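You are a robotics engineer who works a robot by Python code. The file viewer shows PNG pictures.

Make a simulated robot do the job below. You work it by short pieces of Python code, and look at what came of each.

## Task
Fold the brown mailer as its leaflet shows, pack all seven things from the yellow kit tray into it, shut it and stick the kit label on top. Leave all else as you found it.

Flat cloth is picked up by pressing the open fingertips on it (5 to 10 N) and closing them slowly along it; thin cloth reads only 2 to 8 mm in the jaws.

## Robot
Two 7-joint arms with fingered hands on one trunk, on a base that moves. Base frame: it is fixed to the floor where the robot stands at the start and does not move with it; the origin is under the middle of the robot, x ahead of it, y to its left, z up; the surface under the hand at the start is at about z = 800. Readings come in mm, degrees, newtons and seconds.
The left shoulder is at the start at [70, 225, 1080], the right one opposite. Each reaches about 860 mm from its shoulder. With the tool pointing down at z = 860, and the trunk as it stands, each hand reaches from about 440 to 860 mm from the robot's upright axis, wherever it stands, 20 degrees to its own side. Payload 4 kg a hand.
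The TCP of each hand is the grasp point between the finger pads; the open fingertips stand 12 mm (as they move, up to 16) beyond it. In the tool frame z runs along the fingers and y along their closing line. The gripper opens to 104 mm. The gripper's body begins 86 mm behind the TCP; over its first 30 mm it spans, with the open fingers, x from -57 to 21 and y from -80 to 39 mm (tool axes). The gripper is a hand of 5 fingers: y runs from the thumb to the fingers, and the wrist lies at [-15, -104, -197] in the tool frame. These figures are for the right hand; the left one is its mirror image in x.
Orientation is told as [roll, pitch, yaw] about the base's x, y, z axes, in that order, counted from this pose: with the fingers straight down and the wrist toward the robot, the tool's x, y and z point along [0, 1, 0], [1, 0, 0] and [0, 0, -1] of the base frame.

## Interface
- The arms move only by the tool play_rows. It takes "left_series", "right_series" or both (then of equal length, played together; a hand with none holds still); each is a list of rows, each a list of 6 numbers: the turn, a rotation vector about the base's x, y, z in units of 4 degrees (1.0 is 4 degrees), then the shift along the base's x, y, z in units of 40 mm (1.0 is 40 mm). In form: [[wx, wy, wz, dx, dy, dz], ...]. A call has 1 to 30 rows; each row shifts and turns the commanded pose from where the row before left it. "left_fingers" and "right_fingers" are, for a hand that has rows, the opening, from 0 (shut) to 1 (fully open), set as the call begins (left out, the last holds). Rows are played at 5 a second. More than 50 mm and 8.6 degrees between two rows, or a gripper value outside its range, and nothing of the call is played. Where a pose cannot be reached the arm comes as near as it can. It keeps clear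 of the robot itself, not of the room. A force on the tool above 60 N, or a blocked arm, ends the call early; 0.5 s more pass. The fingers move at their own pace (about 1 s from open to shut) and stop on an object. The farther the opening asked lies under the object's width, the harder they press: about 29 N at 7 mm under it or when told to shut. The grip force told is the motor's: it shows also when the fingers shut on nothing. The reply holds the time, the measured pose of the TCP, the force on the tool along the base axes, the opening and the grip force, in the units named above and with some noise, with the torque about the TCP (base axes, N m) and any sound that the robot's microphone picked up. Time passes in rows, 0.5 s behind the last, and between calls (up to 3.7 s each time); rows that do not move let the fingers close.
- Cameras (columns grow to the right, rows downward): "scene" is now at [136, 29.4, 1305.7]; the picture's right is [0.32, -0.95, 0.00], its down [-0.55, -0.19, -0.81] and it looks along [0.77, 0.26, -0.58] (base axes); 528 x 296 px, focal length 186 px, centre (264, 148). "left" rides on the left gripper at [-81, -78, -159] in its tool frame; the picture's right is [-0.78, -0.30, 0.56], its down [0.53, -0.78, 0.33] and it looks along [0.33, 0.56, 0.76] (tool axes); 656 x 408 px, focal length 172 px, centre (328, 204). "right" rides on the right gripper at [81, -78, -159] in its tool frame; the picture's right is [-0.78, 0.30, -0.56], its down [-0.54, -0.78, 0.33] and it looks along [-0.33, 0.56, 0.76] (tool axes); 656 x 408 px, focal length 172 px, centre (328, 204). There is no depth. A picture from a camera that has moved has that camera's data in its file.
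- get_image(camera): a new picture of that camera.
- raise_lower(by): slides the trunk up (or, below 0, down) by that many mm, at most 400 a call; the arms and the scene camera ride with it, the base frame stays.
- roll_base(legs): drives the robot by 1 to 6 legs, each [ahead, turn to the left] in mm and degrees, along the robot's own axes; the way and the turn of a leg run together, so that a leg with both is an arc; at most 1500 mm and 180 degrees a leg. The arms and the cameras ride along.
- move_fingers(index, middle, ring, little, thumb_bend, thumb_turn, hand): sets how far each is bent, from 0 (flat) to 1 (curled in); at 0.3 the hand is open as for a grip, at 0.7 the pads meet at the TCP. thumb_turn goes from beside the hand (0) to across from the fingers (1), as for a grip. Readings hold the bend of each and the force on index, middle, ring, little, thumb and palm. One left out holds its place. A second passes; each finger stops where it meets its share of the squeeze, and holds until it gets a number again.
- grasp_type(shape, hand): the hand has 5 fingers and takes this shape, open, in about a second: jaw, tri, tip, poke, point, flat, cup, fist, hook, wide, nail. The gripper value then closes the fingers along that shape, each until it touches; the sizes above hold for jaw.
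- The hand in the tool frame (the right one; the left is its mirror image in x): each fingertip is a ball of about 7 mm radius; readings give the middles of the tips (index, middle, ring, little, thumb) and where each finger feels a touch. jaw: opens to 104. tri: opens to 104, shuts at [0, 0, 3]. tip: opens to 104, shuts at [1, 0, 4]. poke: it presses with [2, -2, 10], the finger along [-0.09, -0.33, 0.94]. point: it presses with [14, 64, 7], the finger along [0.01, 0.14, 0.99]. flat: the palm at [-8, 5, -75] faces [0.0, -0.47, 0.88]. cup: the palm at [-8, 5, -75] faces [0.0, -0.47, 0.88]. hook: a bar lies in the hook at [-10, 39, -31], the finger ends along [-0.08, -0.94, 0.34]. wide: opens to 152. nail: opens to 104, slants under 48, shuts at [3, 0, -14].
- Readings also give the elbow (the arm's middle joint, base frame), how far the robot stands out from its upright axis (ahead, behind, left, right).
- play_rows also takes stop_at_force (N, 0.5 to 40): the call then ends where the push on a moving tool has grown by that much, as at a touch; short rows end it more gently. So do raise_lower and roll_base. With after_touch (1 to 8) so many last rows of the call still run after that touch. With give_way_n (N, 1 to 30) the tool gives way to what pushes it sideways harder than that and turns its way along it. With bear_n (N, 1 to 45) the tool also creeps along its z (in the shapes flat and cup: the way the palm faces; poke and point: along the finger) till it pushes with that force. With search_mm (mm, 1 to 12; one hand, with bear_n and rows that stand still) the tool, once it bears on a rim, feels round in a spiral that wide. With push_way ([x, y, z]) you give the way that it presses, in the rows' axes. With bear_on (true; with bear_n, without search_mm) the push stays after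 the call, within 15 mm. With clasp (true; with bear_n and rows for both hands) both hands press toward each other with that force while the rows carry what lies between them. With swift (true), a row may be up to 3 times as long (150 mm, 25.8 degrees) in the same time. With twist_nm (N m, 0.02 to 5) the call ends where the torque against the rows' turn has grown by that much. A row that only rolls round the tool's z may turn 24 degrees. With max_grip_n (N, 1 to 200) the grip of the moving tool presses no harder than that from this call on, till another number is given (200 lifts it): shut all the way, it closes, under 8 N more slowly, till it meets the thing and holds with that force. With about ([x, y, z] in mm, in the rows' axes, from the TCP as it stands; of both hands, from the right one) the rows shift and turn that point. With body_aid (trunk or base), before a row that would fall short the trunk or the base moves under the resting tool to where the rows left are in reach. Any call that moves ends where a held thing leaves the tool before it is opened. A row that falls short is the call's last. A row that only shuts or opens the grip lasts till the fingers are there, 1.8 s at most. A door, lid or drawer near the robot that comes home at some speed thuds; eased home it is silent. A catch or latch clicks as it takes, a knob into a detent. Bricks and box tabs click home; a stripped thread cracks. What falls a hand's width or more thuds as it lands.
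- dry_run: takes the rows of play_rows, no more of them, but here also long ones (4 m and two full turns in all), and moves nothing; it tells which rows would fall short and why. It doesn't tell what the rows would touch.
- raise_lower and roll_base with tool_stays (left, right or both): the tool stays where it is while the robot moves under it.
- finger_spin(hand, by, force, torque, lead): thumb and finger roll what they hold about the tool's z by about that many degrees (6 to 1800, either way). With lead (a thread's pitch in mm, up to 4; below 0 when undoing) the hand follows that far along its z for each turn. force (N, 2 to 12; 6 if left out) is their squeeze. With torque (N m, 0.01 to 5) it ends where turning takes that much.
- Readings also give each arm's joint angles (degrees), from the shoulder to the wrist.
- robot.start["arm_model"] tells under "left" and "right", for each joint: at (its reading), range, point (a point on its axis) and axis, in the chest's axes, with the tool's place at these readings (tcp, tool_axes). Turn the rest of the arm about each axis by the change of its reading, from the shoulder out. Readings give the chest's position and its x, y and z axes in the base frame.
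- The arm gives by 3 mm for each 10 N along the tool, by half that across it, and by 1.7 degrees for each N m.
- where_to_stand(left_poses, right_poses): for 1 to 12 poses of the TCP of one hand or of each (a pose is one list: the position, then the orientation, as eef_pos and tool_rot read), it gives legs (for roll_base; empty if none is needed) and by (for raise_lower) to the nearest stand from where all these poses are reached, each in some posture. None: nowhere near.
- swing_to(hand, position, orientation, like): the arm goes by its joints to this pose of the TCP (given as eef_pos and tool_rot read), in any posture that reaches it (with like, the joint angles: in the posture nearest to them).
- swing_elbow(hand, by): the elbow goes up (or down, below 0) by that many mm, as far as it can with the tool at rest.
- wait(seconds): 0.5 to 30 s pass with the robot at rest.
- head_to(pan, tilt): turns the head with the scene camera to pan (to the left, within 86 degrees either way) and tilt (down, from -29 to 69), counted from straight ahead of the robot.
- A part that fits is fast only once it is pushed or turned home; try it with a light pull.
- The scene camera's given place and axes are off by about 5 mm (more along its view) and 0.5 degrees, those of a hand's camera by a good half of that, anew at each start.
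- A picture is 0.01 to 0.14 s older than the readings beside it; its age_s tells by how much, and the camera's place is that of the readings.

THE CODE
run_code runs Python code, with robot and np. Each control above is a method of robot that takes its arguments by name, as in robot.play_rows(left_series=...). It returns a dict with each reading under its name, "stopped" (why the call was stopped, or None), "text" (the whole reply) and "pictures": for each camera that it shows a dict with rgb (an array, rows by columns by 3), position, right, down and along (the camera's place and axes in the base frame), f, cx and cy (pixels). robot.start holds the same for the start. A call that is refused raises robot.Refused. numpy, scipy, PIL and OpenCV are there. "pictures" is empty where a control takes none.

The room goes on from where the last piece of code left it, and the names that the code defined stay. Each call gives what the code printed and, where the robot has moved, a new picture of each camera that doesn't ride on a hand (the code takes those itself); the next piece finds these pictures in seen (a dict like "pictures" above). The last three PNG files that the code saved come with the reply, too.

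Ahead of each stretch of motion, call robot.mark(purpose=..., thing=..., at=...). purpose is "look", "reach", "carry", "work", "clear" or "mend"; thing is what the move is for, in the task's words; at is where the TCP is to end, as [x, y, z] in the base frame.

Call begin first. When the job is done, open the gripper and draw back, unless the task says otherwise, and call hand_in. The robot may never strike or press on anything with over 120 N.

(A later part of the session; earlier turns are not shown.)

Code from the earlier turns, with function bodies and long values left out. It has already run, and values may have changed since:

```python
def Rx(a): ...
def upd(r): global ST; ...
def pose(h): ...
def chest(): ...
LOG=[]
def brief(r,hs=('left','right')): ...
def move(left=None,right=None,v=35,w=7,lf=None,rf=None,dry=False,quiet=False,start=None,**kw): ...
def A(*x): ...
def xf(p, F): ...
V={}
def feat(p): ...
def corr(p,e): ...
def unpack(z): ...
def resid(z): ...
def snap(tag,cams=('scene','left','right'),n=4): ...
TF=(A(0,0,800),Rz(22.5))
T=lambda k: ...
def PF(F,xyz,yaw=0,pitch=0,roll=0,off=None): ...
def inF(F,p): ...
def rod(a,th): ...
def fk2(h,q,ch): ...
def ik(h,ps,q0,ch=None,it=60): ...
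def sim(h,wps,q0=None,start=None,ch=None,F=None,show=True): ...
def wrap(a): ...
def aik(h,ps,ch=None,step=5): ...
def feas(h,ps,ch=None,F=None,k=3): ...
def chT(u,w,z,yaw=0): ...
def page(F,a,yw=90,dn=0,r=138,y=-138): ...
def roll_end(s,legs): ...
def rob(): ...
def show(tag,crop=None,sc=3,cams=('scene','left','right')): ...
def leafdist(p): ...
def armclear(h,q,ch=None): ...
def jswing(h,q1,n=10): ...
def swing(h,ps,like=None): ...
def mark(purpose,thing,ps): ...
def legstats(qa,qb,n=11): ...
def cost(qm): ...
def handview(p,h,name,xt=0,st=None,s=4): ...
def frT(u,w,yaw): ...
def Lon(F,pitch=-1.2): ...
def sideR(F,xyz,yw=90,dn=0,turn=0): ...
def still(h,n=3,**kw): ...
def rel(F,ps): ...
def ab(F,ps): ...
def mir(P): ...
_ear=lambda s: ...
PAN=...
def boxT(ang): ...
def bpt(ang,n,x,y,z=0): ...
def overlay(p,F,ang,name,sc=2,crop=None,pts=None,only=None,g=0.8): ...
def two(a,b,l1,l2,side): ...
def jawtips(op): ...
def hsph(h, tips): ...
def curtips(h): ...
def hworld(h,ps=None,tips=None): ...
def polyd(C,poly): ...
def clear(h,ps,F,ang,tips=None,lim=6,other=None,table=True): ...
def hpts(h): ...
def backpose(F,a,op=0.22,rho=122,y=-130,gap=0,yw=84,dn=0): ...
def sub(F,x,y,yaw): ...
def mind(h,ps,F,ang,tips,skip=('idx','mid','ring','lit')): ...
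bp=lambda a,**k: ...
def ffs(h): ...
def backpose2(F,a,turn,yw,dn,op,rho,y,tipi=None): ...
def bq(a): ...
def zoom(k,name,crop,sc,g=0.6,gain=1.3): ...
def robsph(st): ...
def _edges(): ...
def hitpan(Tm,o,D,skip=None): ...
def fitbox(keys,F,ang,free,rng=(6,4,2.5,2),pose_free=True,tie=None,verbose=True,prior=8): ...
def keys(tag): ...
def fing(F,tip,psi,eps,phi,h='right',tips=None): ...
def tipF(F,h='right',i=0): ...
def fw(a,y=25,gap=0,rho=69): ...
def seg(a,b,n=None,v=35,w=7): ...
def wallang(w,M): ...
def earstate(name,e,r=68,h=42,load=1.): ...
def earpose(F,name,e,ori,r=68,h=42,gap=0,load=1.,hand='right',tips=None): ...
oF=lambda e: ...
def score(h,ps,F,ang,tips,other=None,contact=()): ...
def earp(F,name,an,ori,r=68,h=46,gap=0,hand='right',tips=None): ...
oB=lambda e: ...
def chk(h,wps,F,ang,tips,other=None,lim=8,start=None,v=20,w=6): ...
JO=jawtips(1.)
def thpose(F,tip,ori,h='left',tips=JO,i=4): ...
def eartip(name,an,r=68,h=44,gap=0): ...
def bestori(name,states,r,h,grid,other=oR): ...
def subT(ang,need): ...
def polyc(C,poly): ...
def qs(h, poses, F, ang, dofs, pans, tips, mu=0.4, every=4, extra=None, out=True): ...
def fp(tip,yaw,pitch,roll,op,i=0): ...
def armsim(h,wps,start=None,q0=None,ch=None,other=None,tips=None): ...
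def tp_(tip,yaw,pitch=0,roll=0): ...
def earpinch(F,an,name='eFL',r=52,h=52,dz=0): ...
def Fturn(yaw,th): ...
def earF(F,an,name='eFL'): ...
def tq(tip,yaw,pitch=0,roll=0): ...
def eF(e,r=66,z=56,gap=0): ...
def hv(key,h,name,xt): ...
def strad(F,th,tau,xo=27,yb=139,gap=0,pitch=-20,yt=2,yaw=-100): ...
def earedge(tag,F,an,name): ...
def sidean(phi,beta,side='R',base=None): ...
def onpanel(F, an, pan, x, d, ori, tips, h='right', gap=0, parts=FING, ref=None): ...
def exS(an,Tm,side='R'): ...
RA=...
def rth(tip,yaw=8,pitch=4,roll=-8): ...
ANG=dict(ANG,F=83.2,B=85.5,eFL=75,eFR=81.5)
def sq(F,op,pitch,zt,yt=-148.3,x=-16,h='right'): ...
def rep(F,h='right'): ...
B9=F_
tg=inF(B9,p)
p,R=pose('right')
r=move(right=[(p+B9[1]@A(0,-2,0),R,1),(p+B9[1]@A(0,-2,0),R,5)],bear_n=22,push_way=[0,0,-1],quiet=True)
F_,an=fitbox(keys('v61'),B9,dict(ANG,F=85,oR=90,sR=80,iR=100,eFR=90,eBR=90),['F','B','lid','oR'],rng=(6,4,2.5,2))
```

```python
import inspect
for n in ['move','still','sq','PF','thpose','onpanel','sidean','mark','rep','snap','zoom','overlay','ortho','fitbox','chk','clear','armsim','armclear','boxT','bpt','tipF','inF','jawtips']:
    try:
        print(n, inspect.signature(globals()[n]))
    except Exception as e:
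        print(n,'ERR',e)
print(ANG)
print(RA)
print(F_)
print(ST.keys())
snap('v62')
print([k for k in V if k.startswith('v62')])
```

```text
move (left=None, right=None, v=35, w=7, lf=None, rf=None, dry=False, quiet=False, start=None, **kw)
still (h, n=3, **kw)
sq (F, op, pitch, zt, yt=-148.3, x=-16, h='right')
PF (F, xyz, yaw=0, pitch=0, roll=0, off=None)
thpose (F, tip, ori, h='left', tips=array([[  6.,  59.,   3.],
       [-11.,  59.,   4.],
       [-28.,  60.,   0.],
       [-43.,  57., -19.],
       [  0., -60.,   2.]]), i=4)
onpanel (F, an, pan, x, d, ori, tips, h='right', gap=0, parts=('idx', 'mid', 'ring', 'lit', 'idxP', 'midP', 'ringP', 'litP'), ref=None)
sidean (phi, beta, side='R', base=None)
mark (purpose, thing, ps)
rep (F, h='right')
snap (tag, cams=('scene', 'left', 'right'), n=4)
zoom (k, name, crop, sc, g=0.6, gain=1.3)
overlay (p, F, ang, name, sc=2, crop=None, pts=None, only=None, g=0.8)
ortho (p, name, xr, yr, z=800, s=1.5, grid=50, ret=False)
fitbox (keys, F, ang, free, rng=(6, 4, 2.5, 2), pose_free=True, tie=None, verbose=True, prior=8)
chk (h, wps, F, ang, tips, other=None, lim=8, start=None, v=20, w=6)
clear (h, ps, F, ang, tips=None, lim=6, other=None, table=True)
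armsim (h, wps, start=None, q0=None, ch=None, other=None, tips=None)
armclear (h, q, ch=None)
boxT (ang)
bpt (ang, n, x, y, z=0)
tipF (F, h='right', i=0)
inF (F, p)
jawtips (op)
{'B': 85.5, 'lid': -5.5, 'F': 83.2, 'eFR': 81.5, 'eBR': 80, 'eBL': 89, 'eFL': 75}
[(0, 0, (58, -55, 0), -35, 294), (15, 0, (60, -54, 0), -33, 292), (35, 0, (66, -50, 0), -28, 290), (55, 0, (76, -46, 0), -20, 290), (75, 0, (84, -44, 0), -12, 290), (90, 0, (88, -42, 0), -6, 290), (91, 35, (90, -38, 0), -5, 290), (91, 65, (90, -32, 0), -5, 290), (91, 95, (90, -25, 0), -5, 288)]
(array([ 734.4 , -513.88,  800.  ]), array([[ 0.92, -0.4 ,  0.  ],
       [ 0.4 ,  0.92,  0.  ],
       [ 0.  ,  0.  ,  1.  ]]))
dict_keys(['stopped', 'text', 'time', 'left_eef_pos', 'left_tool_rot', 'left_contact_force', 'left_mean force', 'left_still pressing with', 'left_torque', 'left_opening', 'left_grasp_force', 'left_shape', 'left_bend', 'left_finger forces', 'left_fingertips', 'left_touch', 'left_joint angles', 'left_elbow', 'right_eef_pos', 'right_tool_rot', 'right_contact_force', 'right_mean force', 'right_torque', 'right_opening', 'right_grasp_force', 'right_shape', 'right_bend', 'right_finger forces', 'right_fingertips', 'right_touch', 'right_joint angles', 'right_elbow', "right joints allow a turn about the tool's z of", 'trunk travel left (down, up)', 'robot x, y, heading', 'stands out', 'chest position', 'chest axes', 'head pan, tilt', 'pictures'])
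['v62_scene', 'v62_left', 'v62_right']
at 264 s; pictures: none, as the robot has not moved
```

```python
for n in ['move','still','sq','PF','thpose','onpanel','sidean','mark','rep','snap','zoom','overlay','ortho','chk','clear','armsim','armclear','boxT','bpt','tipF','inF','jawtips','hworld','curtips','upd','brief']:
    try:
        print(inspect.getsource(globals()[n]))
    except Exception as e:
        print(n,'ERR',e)
zoom('v62_scene','a.png',(0,0,528,296),2)
zoom('v62_left','b.png',(0,0,656,408),2)
zoom('v62_right','c.png',(0,0,656,408),2)
print(ST['text'])
```

```text
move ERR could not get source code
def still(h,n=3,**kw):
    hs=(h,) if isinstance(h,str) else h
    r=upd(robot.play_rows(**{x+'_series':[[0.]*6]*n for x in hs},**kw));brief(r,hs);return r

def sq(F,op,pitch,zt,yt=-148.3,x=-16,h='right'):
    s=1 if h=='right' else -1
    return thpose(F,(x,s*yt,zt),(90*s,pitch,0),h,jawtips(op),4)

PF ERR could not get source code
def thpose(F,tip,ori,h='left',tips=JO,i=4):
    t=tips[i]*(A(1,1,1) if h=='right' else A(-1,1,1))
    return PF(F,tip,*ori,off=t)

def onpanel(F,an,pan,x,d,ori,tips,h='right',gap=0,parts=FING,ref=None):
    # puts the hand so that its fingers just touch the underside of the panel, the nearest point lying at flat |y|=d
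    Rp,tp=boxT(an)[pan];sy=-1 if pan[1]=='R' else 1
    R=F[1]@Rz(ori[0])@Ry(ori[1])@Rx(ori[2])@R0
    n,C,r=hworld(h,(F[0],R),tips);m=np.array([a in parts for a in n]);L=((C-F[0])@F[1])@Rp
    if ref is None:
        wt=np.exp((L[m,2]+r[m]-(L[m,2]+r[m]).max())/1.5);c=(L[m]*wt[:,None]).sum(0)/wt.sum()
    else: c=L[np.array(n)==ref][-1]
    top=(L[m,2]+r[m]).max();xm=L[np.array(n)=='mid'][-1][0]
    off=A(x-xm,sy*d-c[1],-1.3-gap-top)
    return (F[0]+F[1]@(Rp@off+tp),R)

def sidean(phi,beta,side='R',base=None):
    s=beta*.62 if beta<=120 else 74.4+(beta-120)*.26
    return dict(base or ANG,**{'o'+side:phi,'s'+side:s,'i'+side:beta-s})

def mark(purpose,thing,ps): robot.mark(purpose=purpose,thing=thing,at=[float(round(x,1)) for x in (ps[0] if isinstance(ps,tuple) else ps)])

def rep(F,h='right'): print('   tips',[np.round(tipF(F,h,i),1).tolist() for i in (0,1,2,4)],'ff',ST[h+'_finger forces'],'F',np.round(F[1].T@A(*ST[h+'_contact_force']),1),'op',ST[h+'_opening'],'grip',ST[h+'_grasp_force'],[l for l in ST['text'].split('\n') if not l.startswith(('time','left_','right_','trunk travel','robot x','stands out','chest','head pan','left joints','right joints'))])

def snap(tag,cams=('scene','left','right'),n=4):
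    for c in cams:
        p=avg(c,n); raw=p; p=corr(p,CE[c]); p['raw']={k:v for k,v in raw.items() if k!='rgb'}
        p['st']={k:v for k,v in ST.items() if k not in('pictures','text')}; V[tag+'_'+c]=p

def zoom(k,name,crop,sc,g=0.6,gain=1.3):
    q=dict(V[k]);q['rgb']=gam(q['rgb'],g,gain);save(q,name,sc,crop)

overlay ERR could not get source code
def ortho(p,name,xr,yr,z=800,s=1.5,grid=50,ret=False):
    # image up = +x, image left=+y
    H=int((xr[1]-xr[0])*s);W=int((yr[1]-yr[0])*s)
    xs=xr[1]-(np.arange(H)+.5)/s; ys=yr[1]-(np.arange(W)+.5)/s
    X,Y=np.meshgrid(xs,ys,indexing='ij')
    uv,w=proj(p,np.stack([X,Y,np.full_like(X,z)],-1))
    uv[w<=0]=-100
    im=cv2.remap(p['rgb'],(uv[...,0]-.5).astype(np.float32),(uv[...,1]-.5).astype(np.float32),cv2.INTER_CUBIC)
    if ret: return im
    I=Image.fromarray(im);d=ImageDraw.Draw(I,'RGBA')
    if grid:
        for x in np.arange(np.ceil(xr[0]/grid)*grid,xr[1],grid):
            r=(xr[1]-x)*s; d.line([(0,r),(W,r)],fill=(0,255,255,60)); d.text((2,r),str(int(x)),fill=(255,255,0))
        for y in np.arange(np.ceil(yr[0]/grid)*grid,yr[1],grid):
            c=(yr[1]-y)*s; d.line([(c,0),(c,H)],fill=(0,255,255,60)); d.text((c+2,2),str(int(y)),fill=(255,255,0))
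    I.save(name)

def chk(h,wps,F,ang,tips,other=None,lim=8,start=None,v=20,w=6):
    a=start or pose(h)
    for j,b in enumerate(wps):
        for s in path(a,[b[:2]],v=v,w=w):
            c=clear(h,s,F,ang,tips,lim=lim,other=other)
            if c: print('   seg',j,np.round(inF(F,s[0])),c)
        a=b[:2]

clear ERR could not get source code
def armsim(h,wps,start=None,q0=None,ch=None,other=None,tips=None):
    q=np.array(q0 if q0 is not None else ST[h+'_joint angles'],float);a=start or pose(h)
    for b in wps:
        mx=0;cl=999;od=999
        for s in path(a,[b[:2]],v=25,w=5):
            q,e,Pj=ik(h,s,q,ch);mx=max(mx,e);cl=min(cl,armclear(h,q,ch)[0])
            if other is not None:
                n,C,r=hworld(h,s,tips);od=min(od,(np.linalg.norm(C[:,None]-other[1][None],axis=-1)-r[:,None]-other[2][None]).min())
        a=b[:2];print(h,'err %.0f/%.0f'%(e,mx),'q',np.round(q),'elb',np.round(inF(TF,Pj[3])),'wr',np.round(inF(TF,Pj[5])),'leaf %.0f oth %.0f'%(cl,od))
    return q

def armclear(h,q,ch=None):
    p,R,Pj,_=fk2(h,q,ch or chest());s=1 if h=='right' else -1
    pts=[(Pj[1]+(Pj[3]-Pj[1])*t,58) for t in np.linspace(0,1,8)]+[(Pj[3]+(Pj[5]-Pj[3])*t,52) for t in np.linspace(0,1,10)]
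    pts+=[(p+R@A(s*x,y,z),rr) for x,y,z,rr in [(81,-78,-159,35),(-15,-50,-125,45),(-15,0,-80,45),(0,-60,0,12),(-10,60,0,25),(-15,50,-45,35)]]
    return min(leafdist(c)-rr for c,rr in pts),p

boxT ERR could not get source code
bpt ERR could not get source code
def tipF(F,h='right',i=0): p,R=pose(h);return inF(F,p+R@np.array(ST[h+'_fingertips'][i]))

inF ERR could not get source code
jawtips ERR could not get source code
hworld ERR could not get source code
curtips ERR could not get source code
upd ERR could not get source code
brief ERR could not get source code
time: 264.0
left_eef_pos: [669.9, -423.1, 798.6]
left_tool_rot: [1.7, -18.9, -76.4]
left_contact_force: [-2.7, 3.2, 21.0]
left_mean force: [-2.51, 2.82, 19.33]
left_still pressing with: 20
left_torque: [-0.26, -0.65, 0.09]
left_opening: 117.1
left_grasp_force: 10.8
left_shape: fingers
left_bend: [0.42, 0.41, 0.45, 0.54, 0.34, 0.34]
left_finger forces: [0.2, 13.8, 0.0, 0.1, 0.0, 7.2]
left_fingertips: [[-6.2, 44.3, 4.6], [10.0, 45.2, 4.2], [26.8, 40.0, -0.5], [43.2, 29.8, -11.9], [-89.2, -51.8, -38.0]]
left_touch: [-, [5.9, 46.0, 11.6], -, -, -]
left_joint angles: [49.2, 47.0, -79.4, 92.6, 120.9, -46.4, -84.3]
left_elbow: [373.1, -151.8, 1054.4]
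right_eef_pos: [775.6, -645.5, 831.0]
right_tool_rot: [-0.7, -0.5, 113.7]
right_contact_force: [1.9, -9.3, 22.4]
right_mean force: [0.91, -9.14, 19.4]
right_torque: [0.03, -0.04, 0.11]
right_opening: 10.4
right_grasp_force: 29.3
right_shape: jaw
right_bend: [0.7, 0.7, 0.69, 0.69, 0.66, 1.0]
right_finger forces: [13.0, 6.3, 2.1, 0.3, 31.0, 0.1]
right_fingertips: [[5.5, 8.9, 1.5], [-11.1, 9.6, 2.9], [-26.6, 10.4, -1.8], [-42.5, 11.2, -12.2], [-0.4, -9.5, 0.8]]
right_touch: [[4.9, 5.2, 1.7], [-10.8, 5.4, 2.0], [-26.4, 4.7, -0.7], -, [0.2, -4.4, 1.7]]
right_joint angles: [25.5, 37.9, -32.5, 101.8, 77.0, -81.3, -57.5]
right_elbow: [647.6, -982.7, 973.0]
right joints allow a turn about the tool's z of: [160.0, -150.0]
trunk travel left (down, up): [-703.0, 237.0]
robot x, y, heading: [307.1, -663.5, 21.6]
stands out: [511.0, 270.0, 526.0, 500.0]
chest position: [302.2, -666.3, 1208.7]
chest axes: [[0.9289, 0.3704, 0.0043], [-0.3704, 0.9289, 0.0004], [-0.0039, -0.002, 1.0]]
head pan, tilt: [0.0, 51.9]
at 264 s; pictures: a.png, b.png, c.png
```

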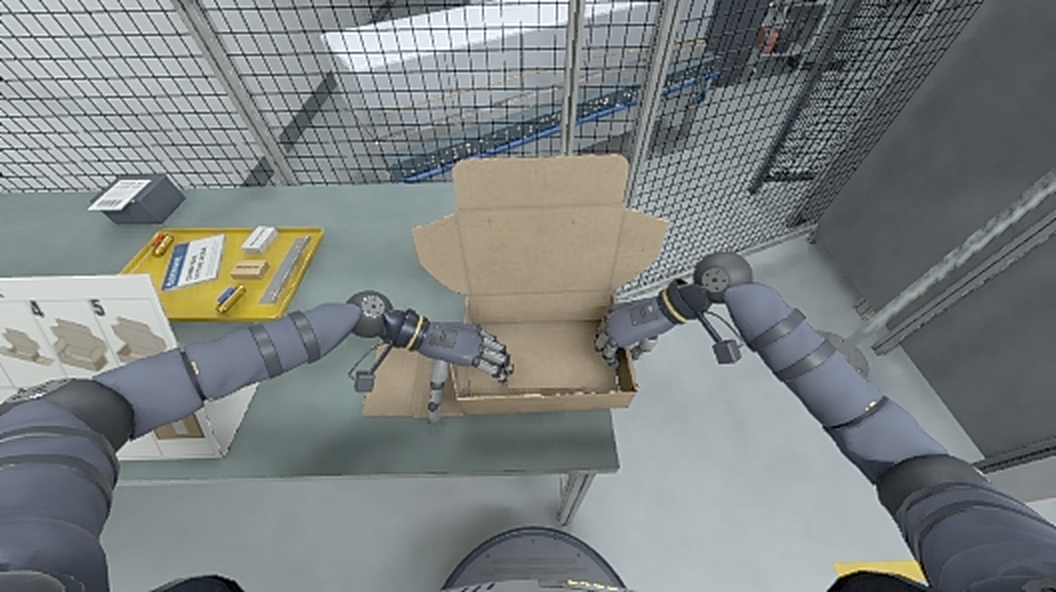

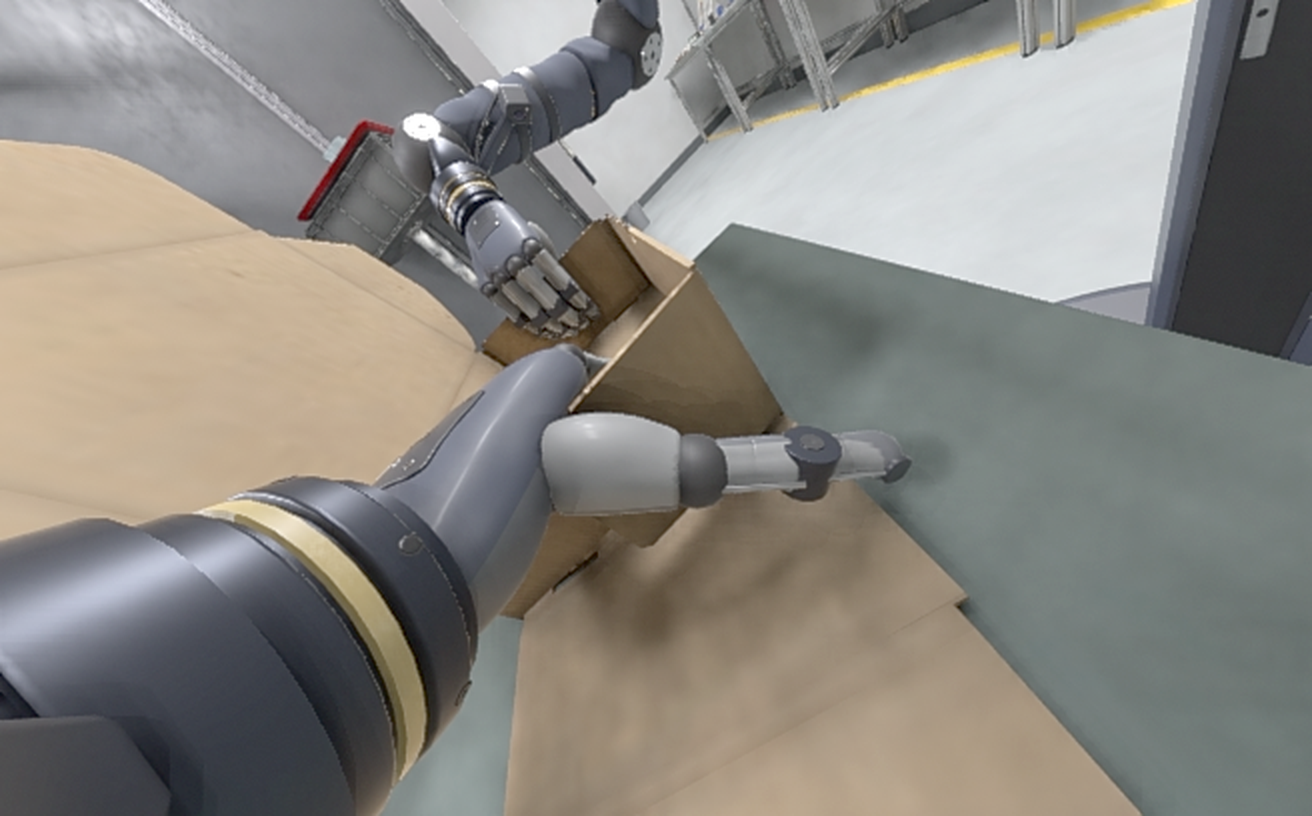

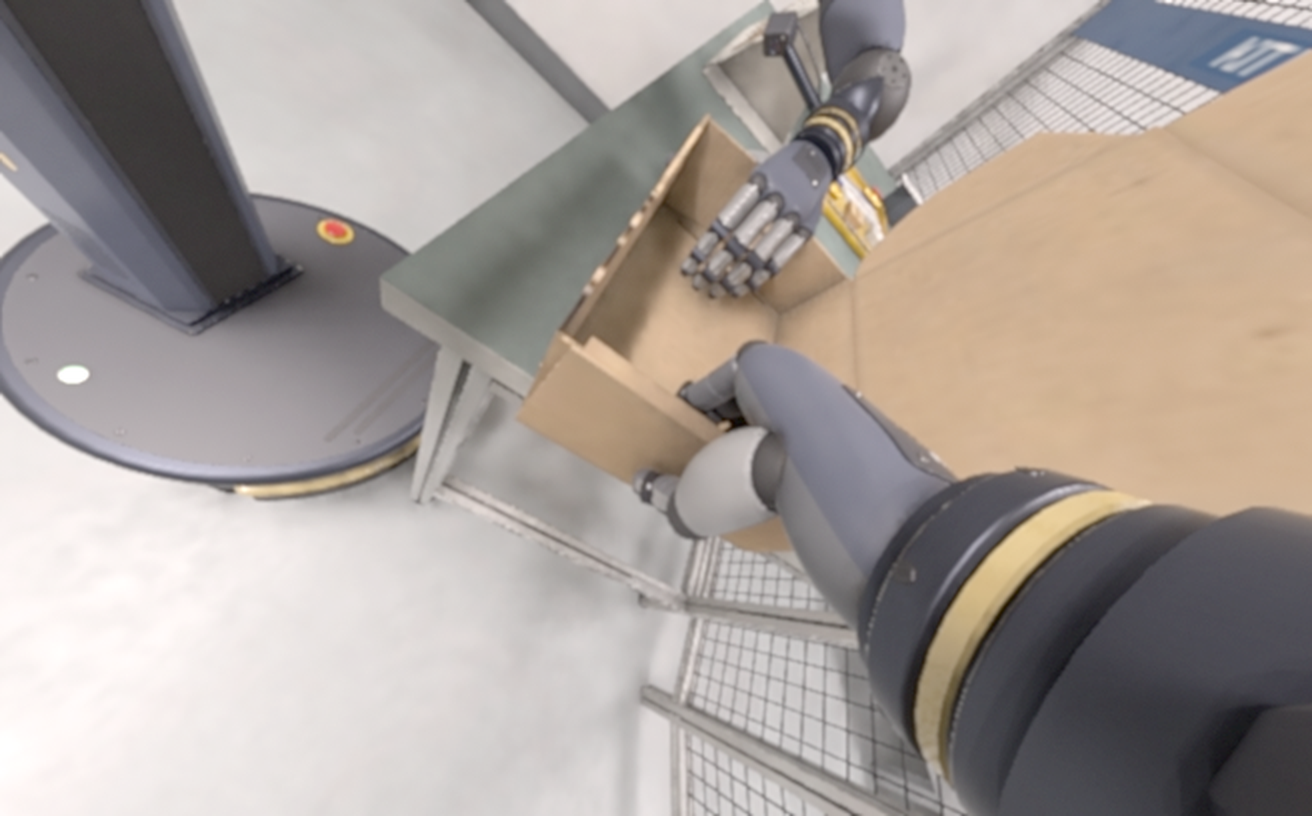

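```python
zoom('v62_right','a.png',(240,140,400,260),8)
zoom('v62_left','b.png',(220,90,370,200),8)
zoom('v62_scene','c.png',(280,130,340,215),12)
print(PAN.keys() if isinstance(PAN,dict) else PAN)
for k in ['oR','sR','iR','eFR']:
    print(k,PAN[k])
```

```text
dict_keys(['base', 'F', 'B', 'eFL', 'eFR', 'eBL', 'eBR', 'lid', 'dL', 'dR', 'T', 'oL', 'sL', 'iL', 'oR', 'sR', 'iR'])
oR ('base', (0, -138), (-1, 0), [(-93, -138), (93, -138), (93, -221), (-93, -221)])
sR ('oR', (0, -221), (-1, 0), [(-90, -221), (90, -221), (90, -228), (-90, -228)])
iR ('sR', (0, -228), (-1, 0), [(-89, -228), (89, -228), (86, -309), (-86, -309)])
eFR ('F', (0, -135), (-1, 0), [(-94, -135), (-173, -135), (-168, -198), (-157, -222), (-94, -222)])
at 264 s; pictures: a.png, b.png, c.png
```

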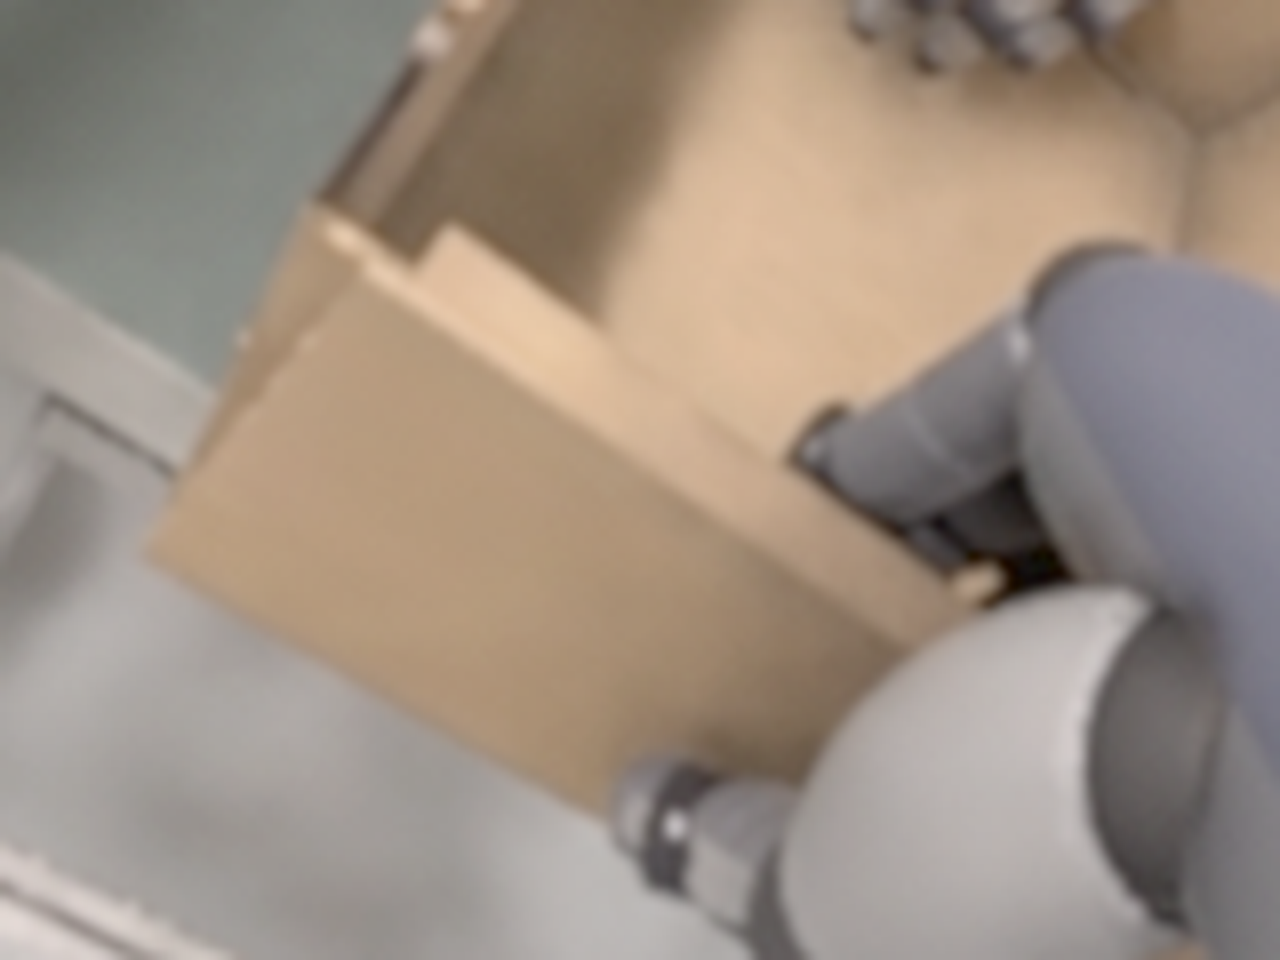

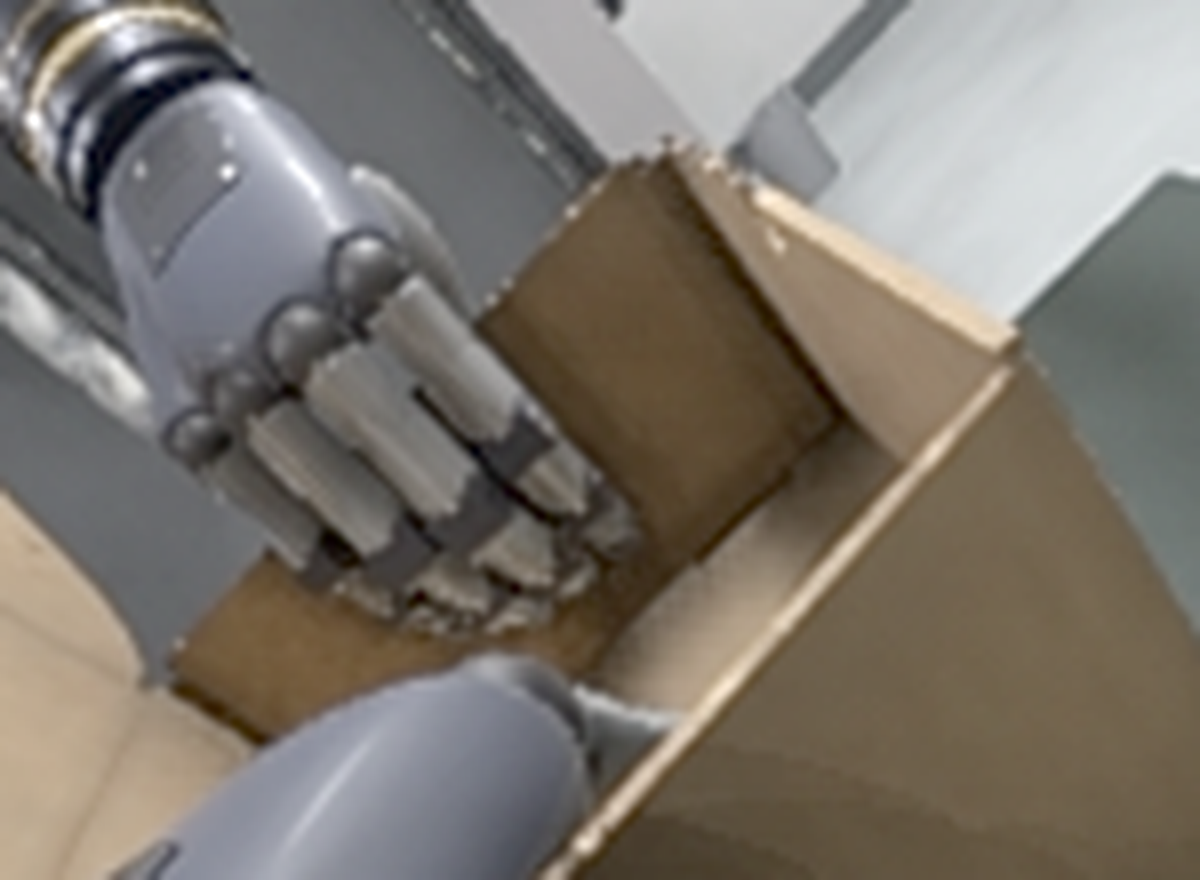

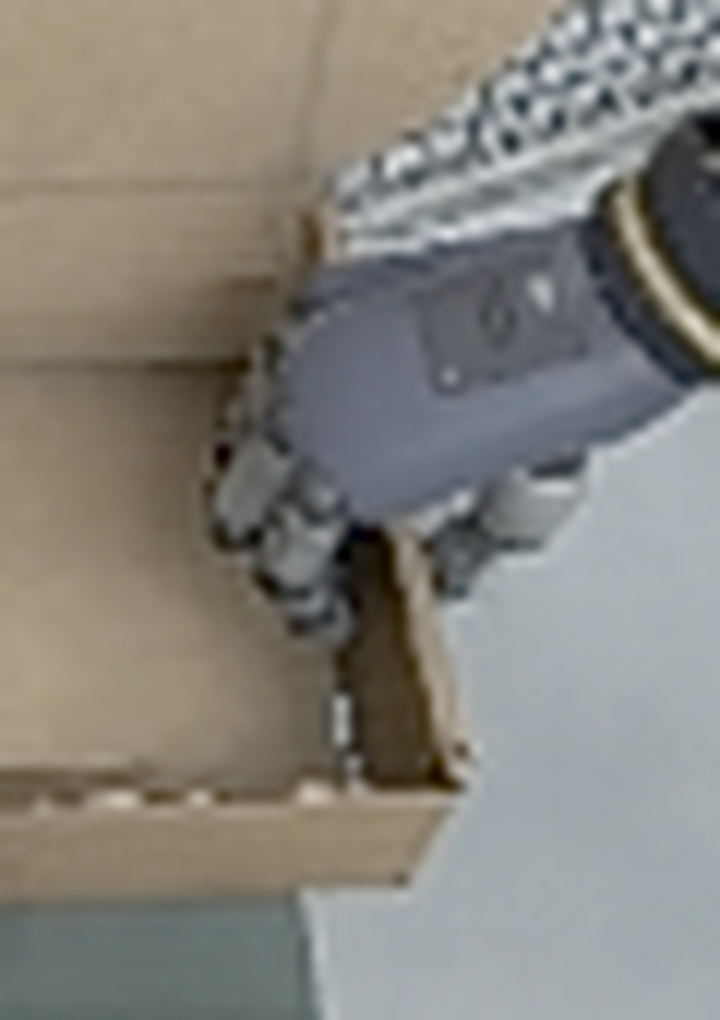

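```python
p,R=pose('right')
print(np.round(inF(F_,p),1))
tgt=PF(F_,(-15,-138,18),90,-12,0)
mark('work','right inner wall of the mailer: press its top down so the tabs click',tgt)
q=inF(F_,p)
w1=PF(F_,(q[0],q[1]-2.0,q[2]-5),90,-12,0)
r=move(right=[(w1[0],w1[1],5)],max_grip_n=7)
rep(F_,'right');print(np.round(inF(F_,pose('right')[0]),1))
r=still('right',10,bear_n=32,push_way=[0,0,-1])
rep(F_,'right');print(np.round(inF(F_,pose('right')[0]),1))
print(ST['left_contact_force'],ST['left_finger forces'])
snap('v63')
zoom('v63_right','a.png',(240,140,400,260),6)
zoom('v63_left','b.png',(220,90,370,200),6)
zoom('v63_scene','c.png',(280,130,340,215),10)
```

```text
[ -14.6 -137.1   31. ]
t 265.5 stopped: None
right pos [776.0, -644.7, 822.1] rot [0.0, -11.2, 114.1] F [-0.6, -0.9, 11.1] T [-0.29, -0.43, 0.37] open 13.1 grip 6.7 ff [1.0, 0.1, 0.5, 7.8, 9.5, 0.0] elb [630.2, -985.3, 967.1]
  >> left_touch: [[-6.9, 44.8, 9.5], [6.7, 46.9, 12.0], -, -, -]
  >> right_touch: [[6.6, 4.9, 2.4], -, [-26.5, 4.5, -0.8], [-49.0, 16.9, -61.1], [0.2, -4.8, 2.8]]
  >> right joints allow a turn about the tool's z of: [160.0, -140.0]
   tips [[-19.4, -125.7, 20.4], [-3.0, -125.8, 21.4], [13.1, -125.2, 23.3], [-13.8, -146.4, 18.1]] ff [1.0, 0.1, 0.5, 7.8, 9.5, 0.0] F [-0.9 -0.6 11.1] op 13.1 grip 6.7 []
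[ -13.9 -136.6   22.1]
t 267.9 stopped: None
right pos [775.6, -641.9, 811.2] rot [-1.3, -11.2, 114.7] F [-1.6, -1.1, 33.3] T [-0.38, -0.78, 0.47] open 13.7 grip 7.0 ff [8.3, 0.9, 0.1, 14.9, 10.4, 3.9] elb [626.0, -981.9, 963.2]
  >> left_mean force: [-1.84, 2.41, 19.08]
  >> left_touch: [[-9.5, 45.5, 10.9], [7.0, 48.4, 12.0], -, -, -]
  >> right_mean force: [-1.23, -0.48, 25.77]
  >> right_touch: [[10.0, 8.4, 9.8], [-6.2, 8.5, 10.1], -, [-49.0, 15.7, -69.8], [0.3, -7.4, 2.4]]
  >> right joints allow a turn about the tool's z of: [160.0, -130.0]
  >> heard: click, click
   tips [[-20.3, -123.6, 11.4], [-2.9, -121.8, 10.9], [13.4, -123.7, 13.8], [-12.3, -145.3, 7.2]] ff [8.3, 0.9, 0.1, 14.9, 10.4, 3.9] F [-1.9 -0.4 33.3] op 13.7 grip 7.0 ['heard: click, click']
[ -13.1 -133.8   11.2]
[-2.0, 3.3, 19.4] [6.6, 6.9, 0.1, 0.1, 0.1, 7.3]
at 268 s; pictures: scene, a.png, b.png, c.png
```

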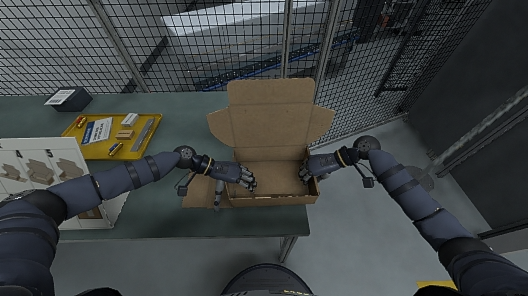

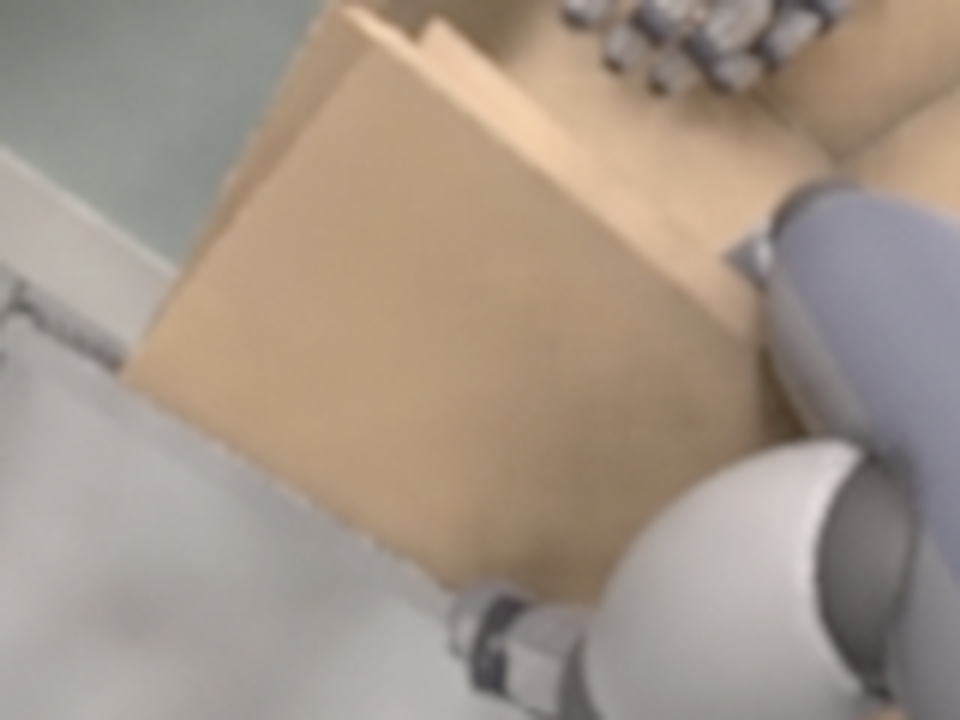

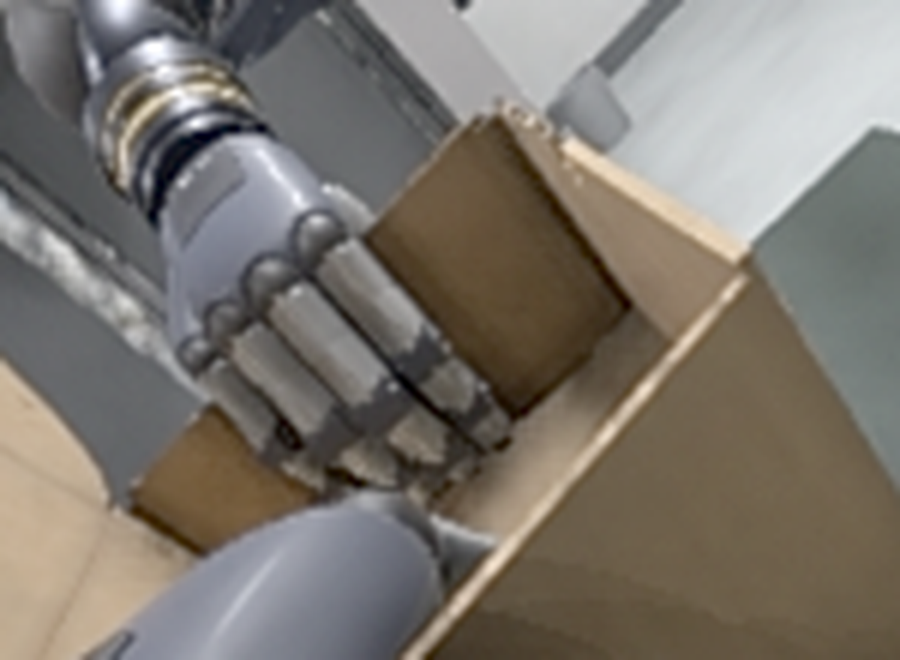

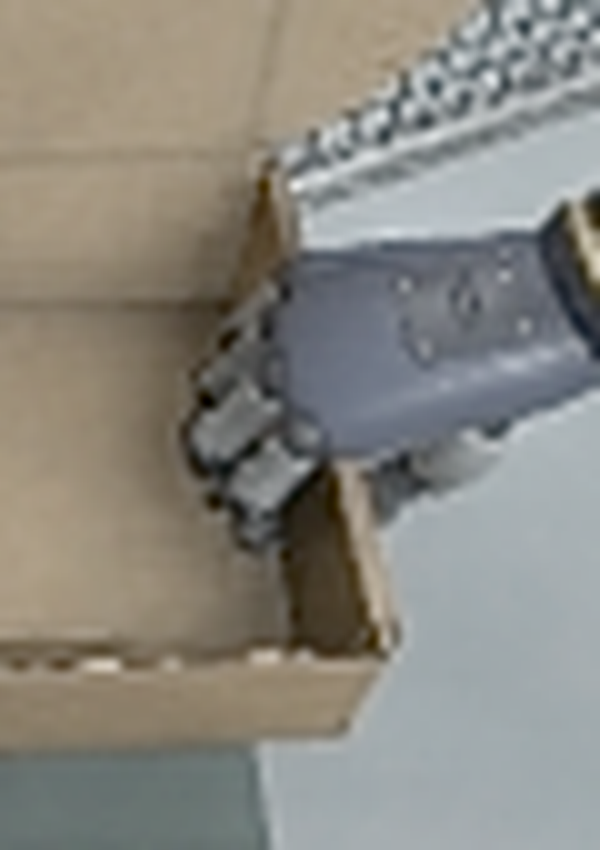

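```python
an=dict(ANG,F=88,B=88,eFR=90,eBR=90,oR=90,sR=90,iR=90,eFL=78,eBL=89)
F2,an2=fitbox(keys('v63'),F_,an,['F','B','lid','eFL','eBL'])
print(np.round(inF(TF,F2[0]),1),np.degrees(np.arctan2(F2[1][1,0],F2[1][0,0]))-22.5,an2)
overlay(V['v63_scene'],F2,an2,'a.png',sc=6,crop=(170,120,350,220))
overlay(V['v63_left'],F2,an2,'b.png',sc=3,crop=(150,80,550,400))
overlay(V['v63_right'],F2,an2,'c.png',sc=4,crop=(220,30,500,280))
print([np.round(tipF(F2,'left',i),1).tolist() for i in range(5)],np.round(inF(F2,pose('left')[0]),1))
n,C,r=hworld('right',(A(0,0,0),np.eye(3)),JO)
for a in sorted(set(n)):
    m=np.array(n)==a;print(a,np.round(C[m][[0,-1]]).tolist(),r[m][[0,-1]])
```

```text
pose [ 481.1 -755.6] yaw 0.9 {'F': (np.float64(85.0), 85), 'B': (np.float64(86.7), 0), 'lid': (np.float64(-3.3), 0), 'eFL': (np.float64(74.6), 17), 'eBL': (np.float64(93.9), 8)} n 391 med 0.77
[ 481.1 -755.6    0. ] 0.9194831367452565 {'B': np.float64(86.7088368935685), 'lid': np.float64(-3.2696328169451876), 'F': np.float64(85.03184722105988), 'eFR': 90, 'eBR': 90, 'eBL': np.float64(93.94141741397378), 'eFL': np.float64(74.56260486033727), 'oR': 90, 'sR': 90, 'iR': 90}
[[-36.7, 69.1, 8.7], [-19.6, 63.3, 10.5], [-3.0, 68.8, 13.1], [15.1, 79.4, 21.0], [-102.0, 184.9, 15.8]] [-23.2 110.2  -1. ]
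ball [[-15.0, -104.0, -197.0], [-15.0, -104.0, -197.0]] [48. 48.]
cam [[85.0, -85.0, -169.0], [10.0, -90.0, -175.0]] [26. 10.]
idx [[8.0, 52.0, -31.0], [6.0, 59.0, 3.0]] [8.5 7. ]
idxP [[11.0, 29.0, -72.0], [8.0, 52.0, -31.0]] [10.  9.]
lit [[-45.0, 56.0, -48.0], [-43.0, 57.0, -19.0]] [8.5 7. ]
litP [[-47.0, 26.0, -76.0], [-45.0, 56.0, -48.0]] [10.  9.]
mid [[-11.0, 47.0, -30.0], [-11.0, 59.0, 4.0]] [8.5 7. ]
midP [[-11.0, 31.0, -75.0], [-11.0, 47.0, -30.0]] [10.  9.]
palm [[-42.0, 18.0, -84.0], [-2.0, -40.0, -122.0]] [16. 19.]
ring [[-29.0, 56.0, -35.0], [-28.0, 60.0, 0.0]] [8.5 7. ]
ringP [[-30.0, 29.0, -73.0], [-29.0, 56.0, -35.0]] [10.  9.]
th [[1.0, -42.0, -44.0], [0.0, -60.0, 2.0]] [10.   7.5]
thP [[2.0, -25.0, -88.0], [1.0, -42.0, -44.0]] [16. 12.]
wrist [[-15.0, -55.0, -140.0], [-15.0, -104.0, -197.0]] [34. 36.]
at 268 s; pictures: a.png, b.png, c.png
```

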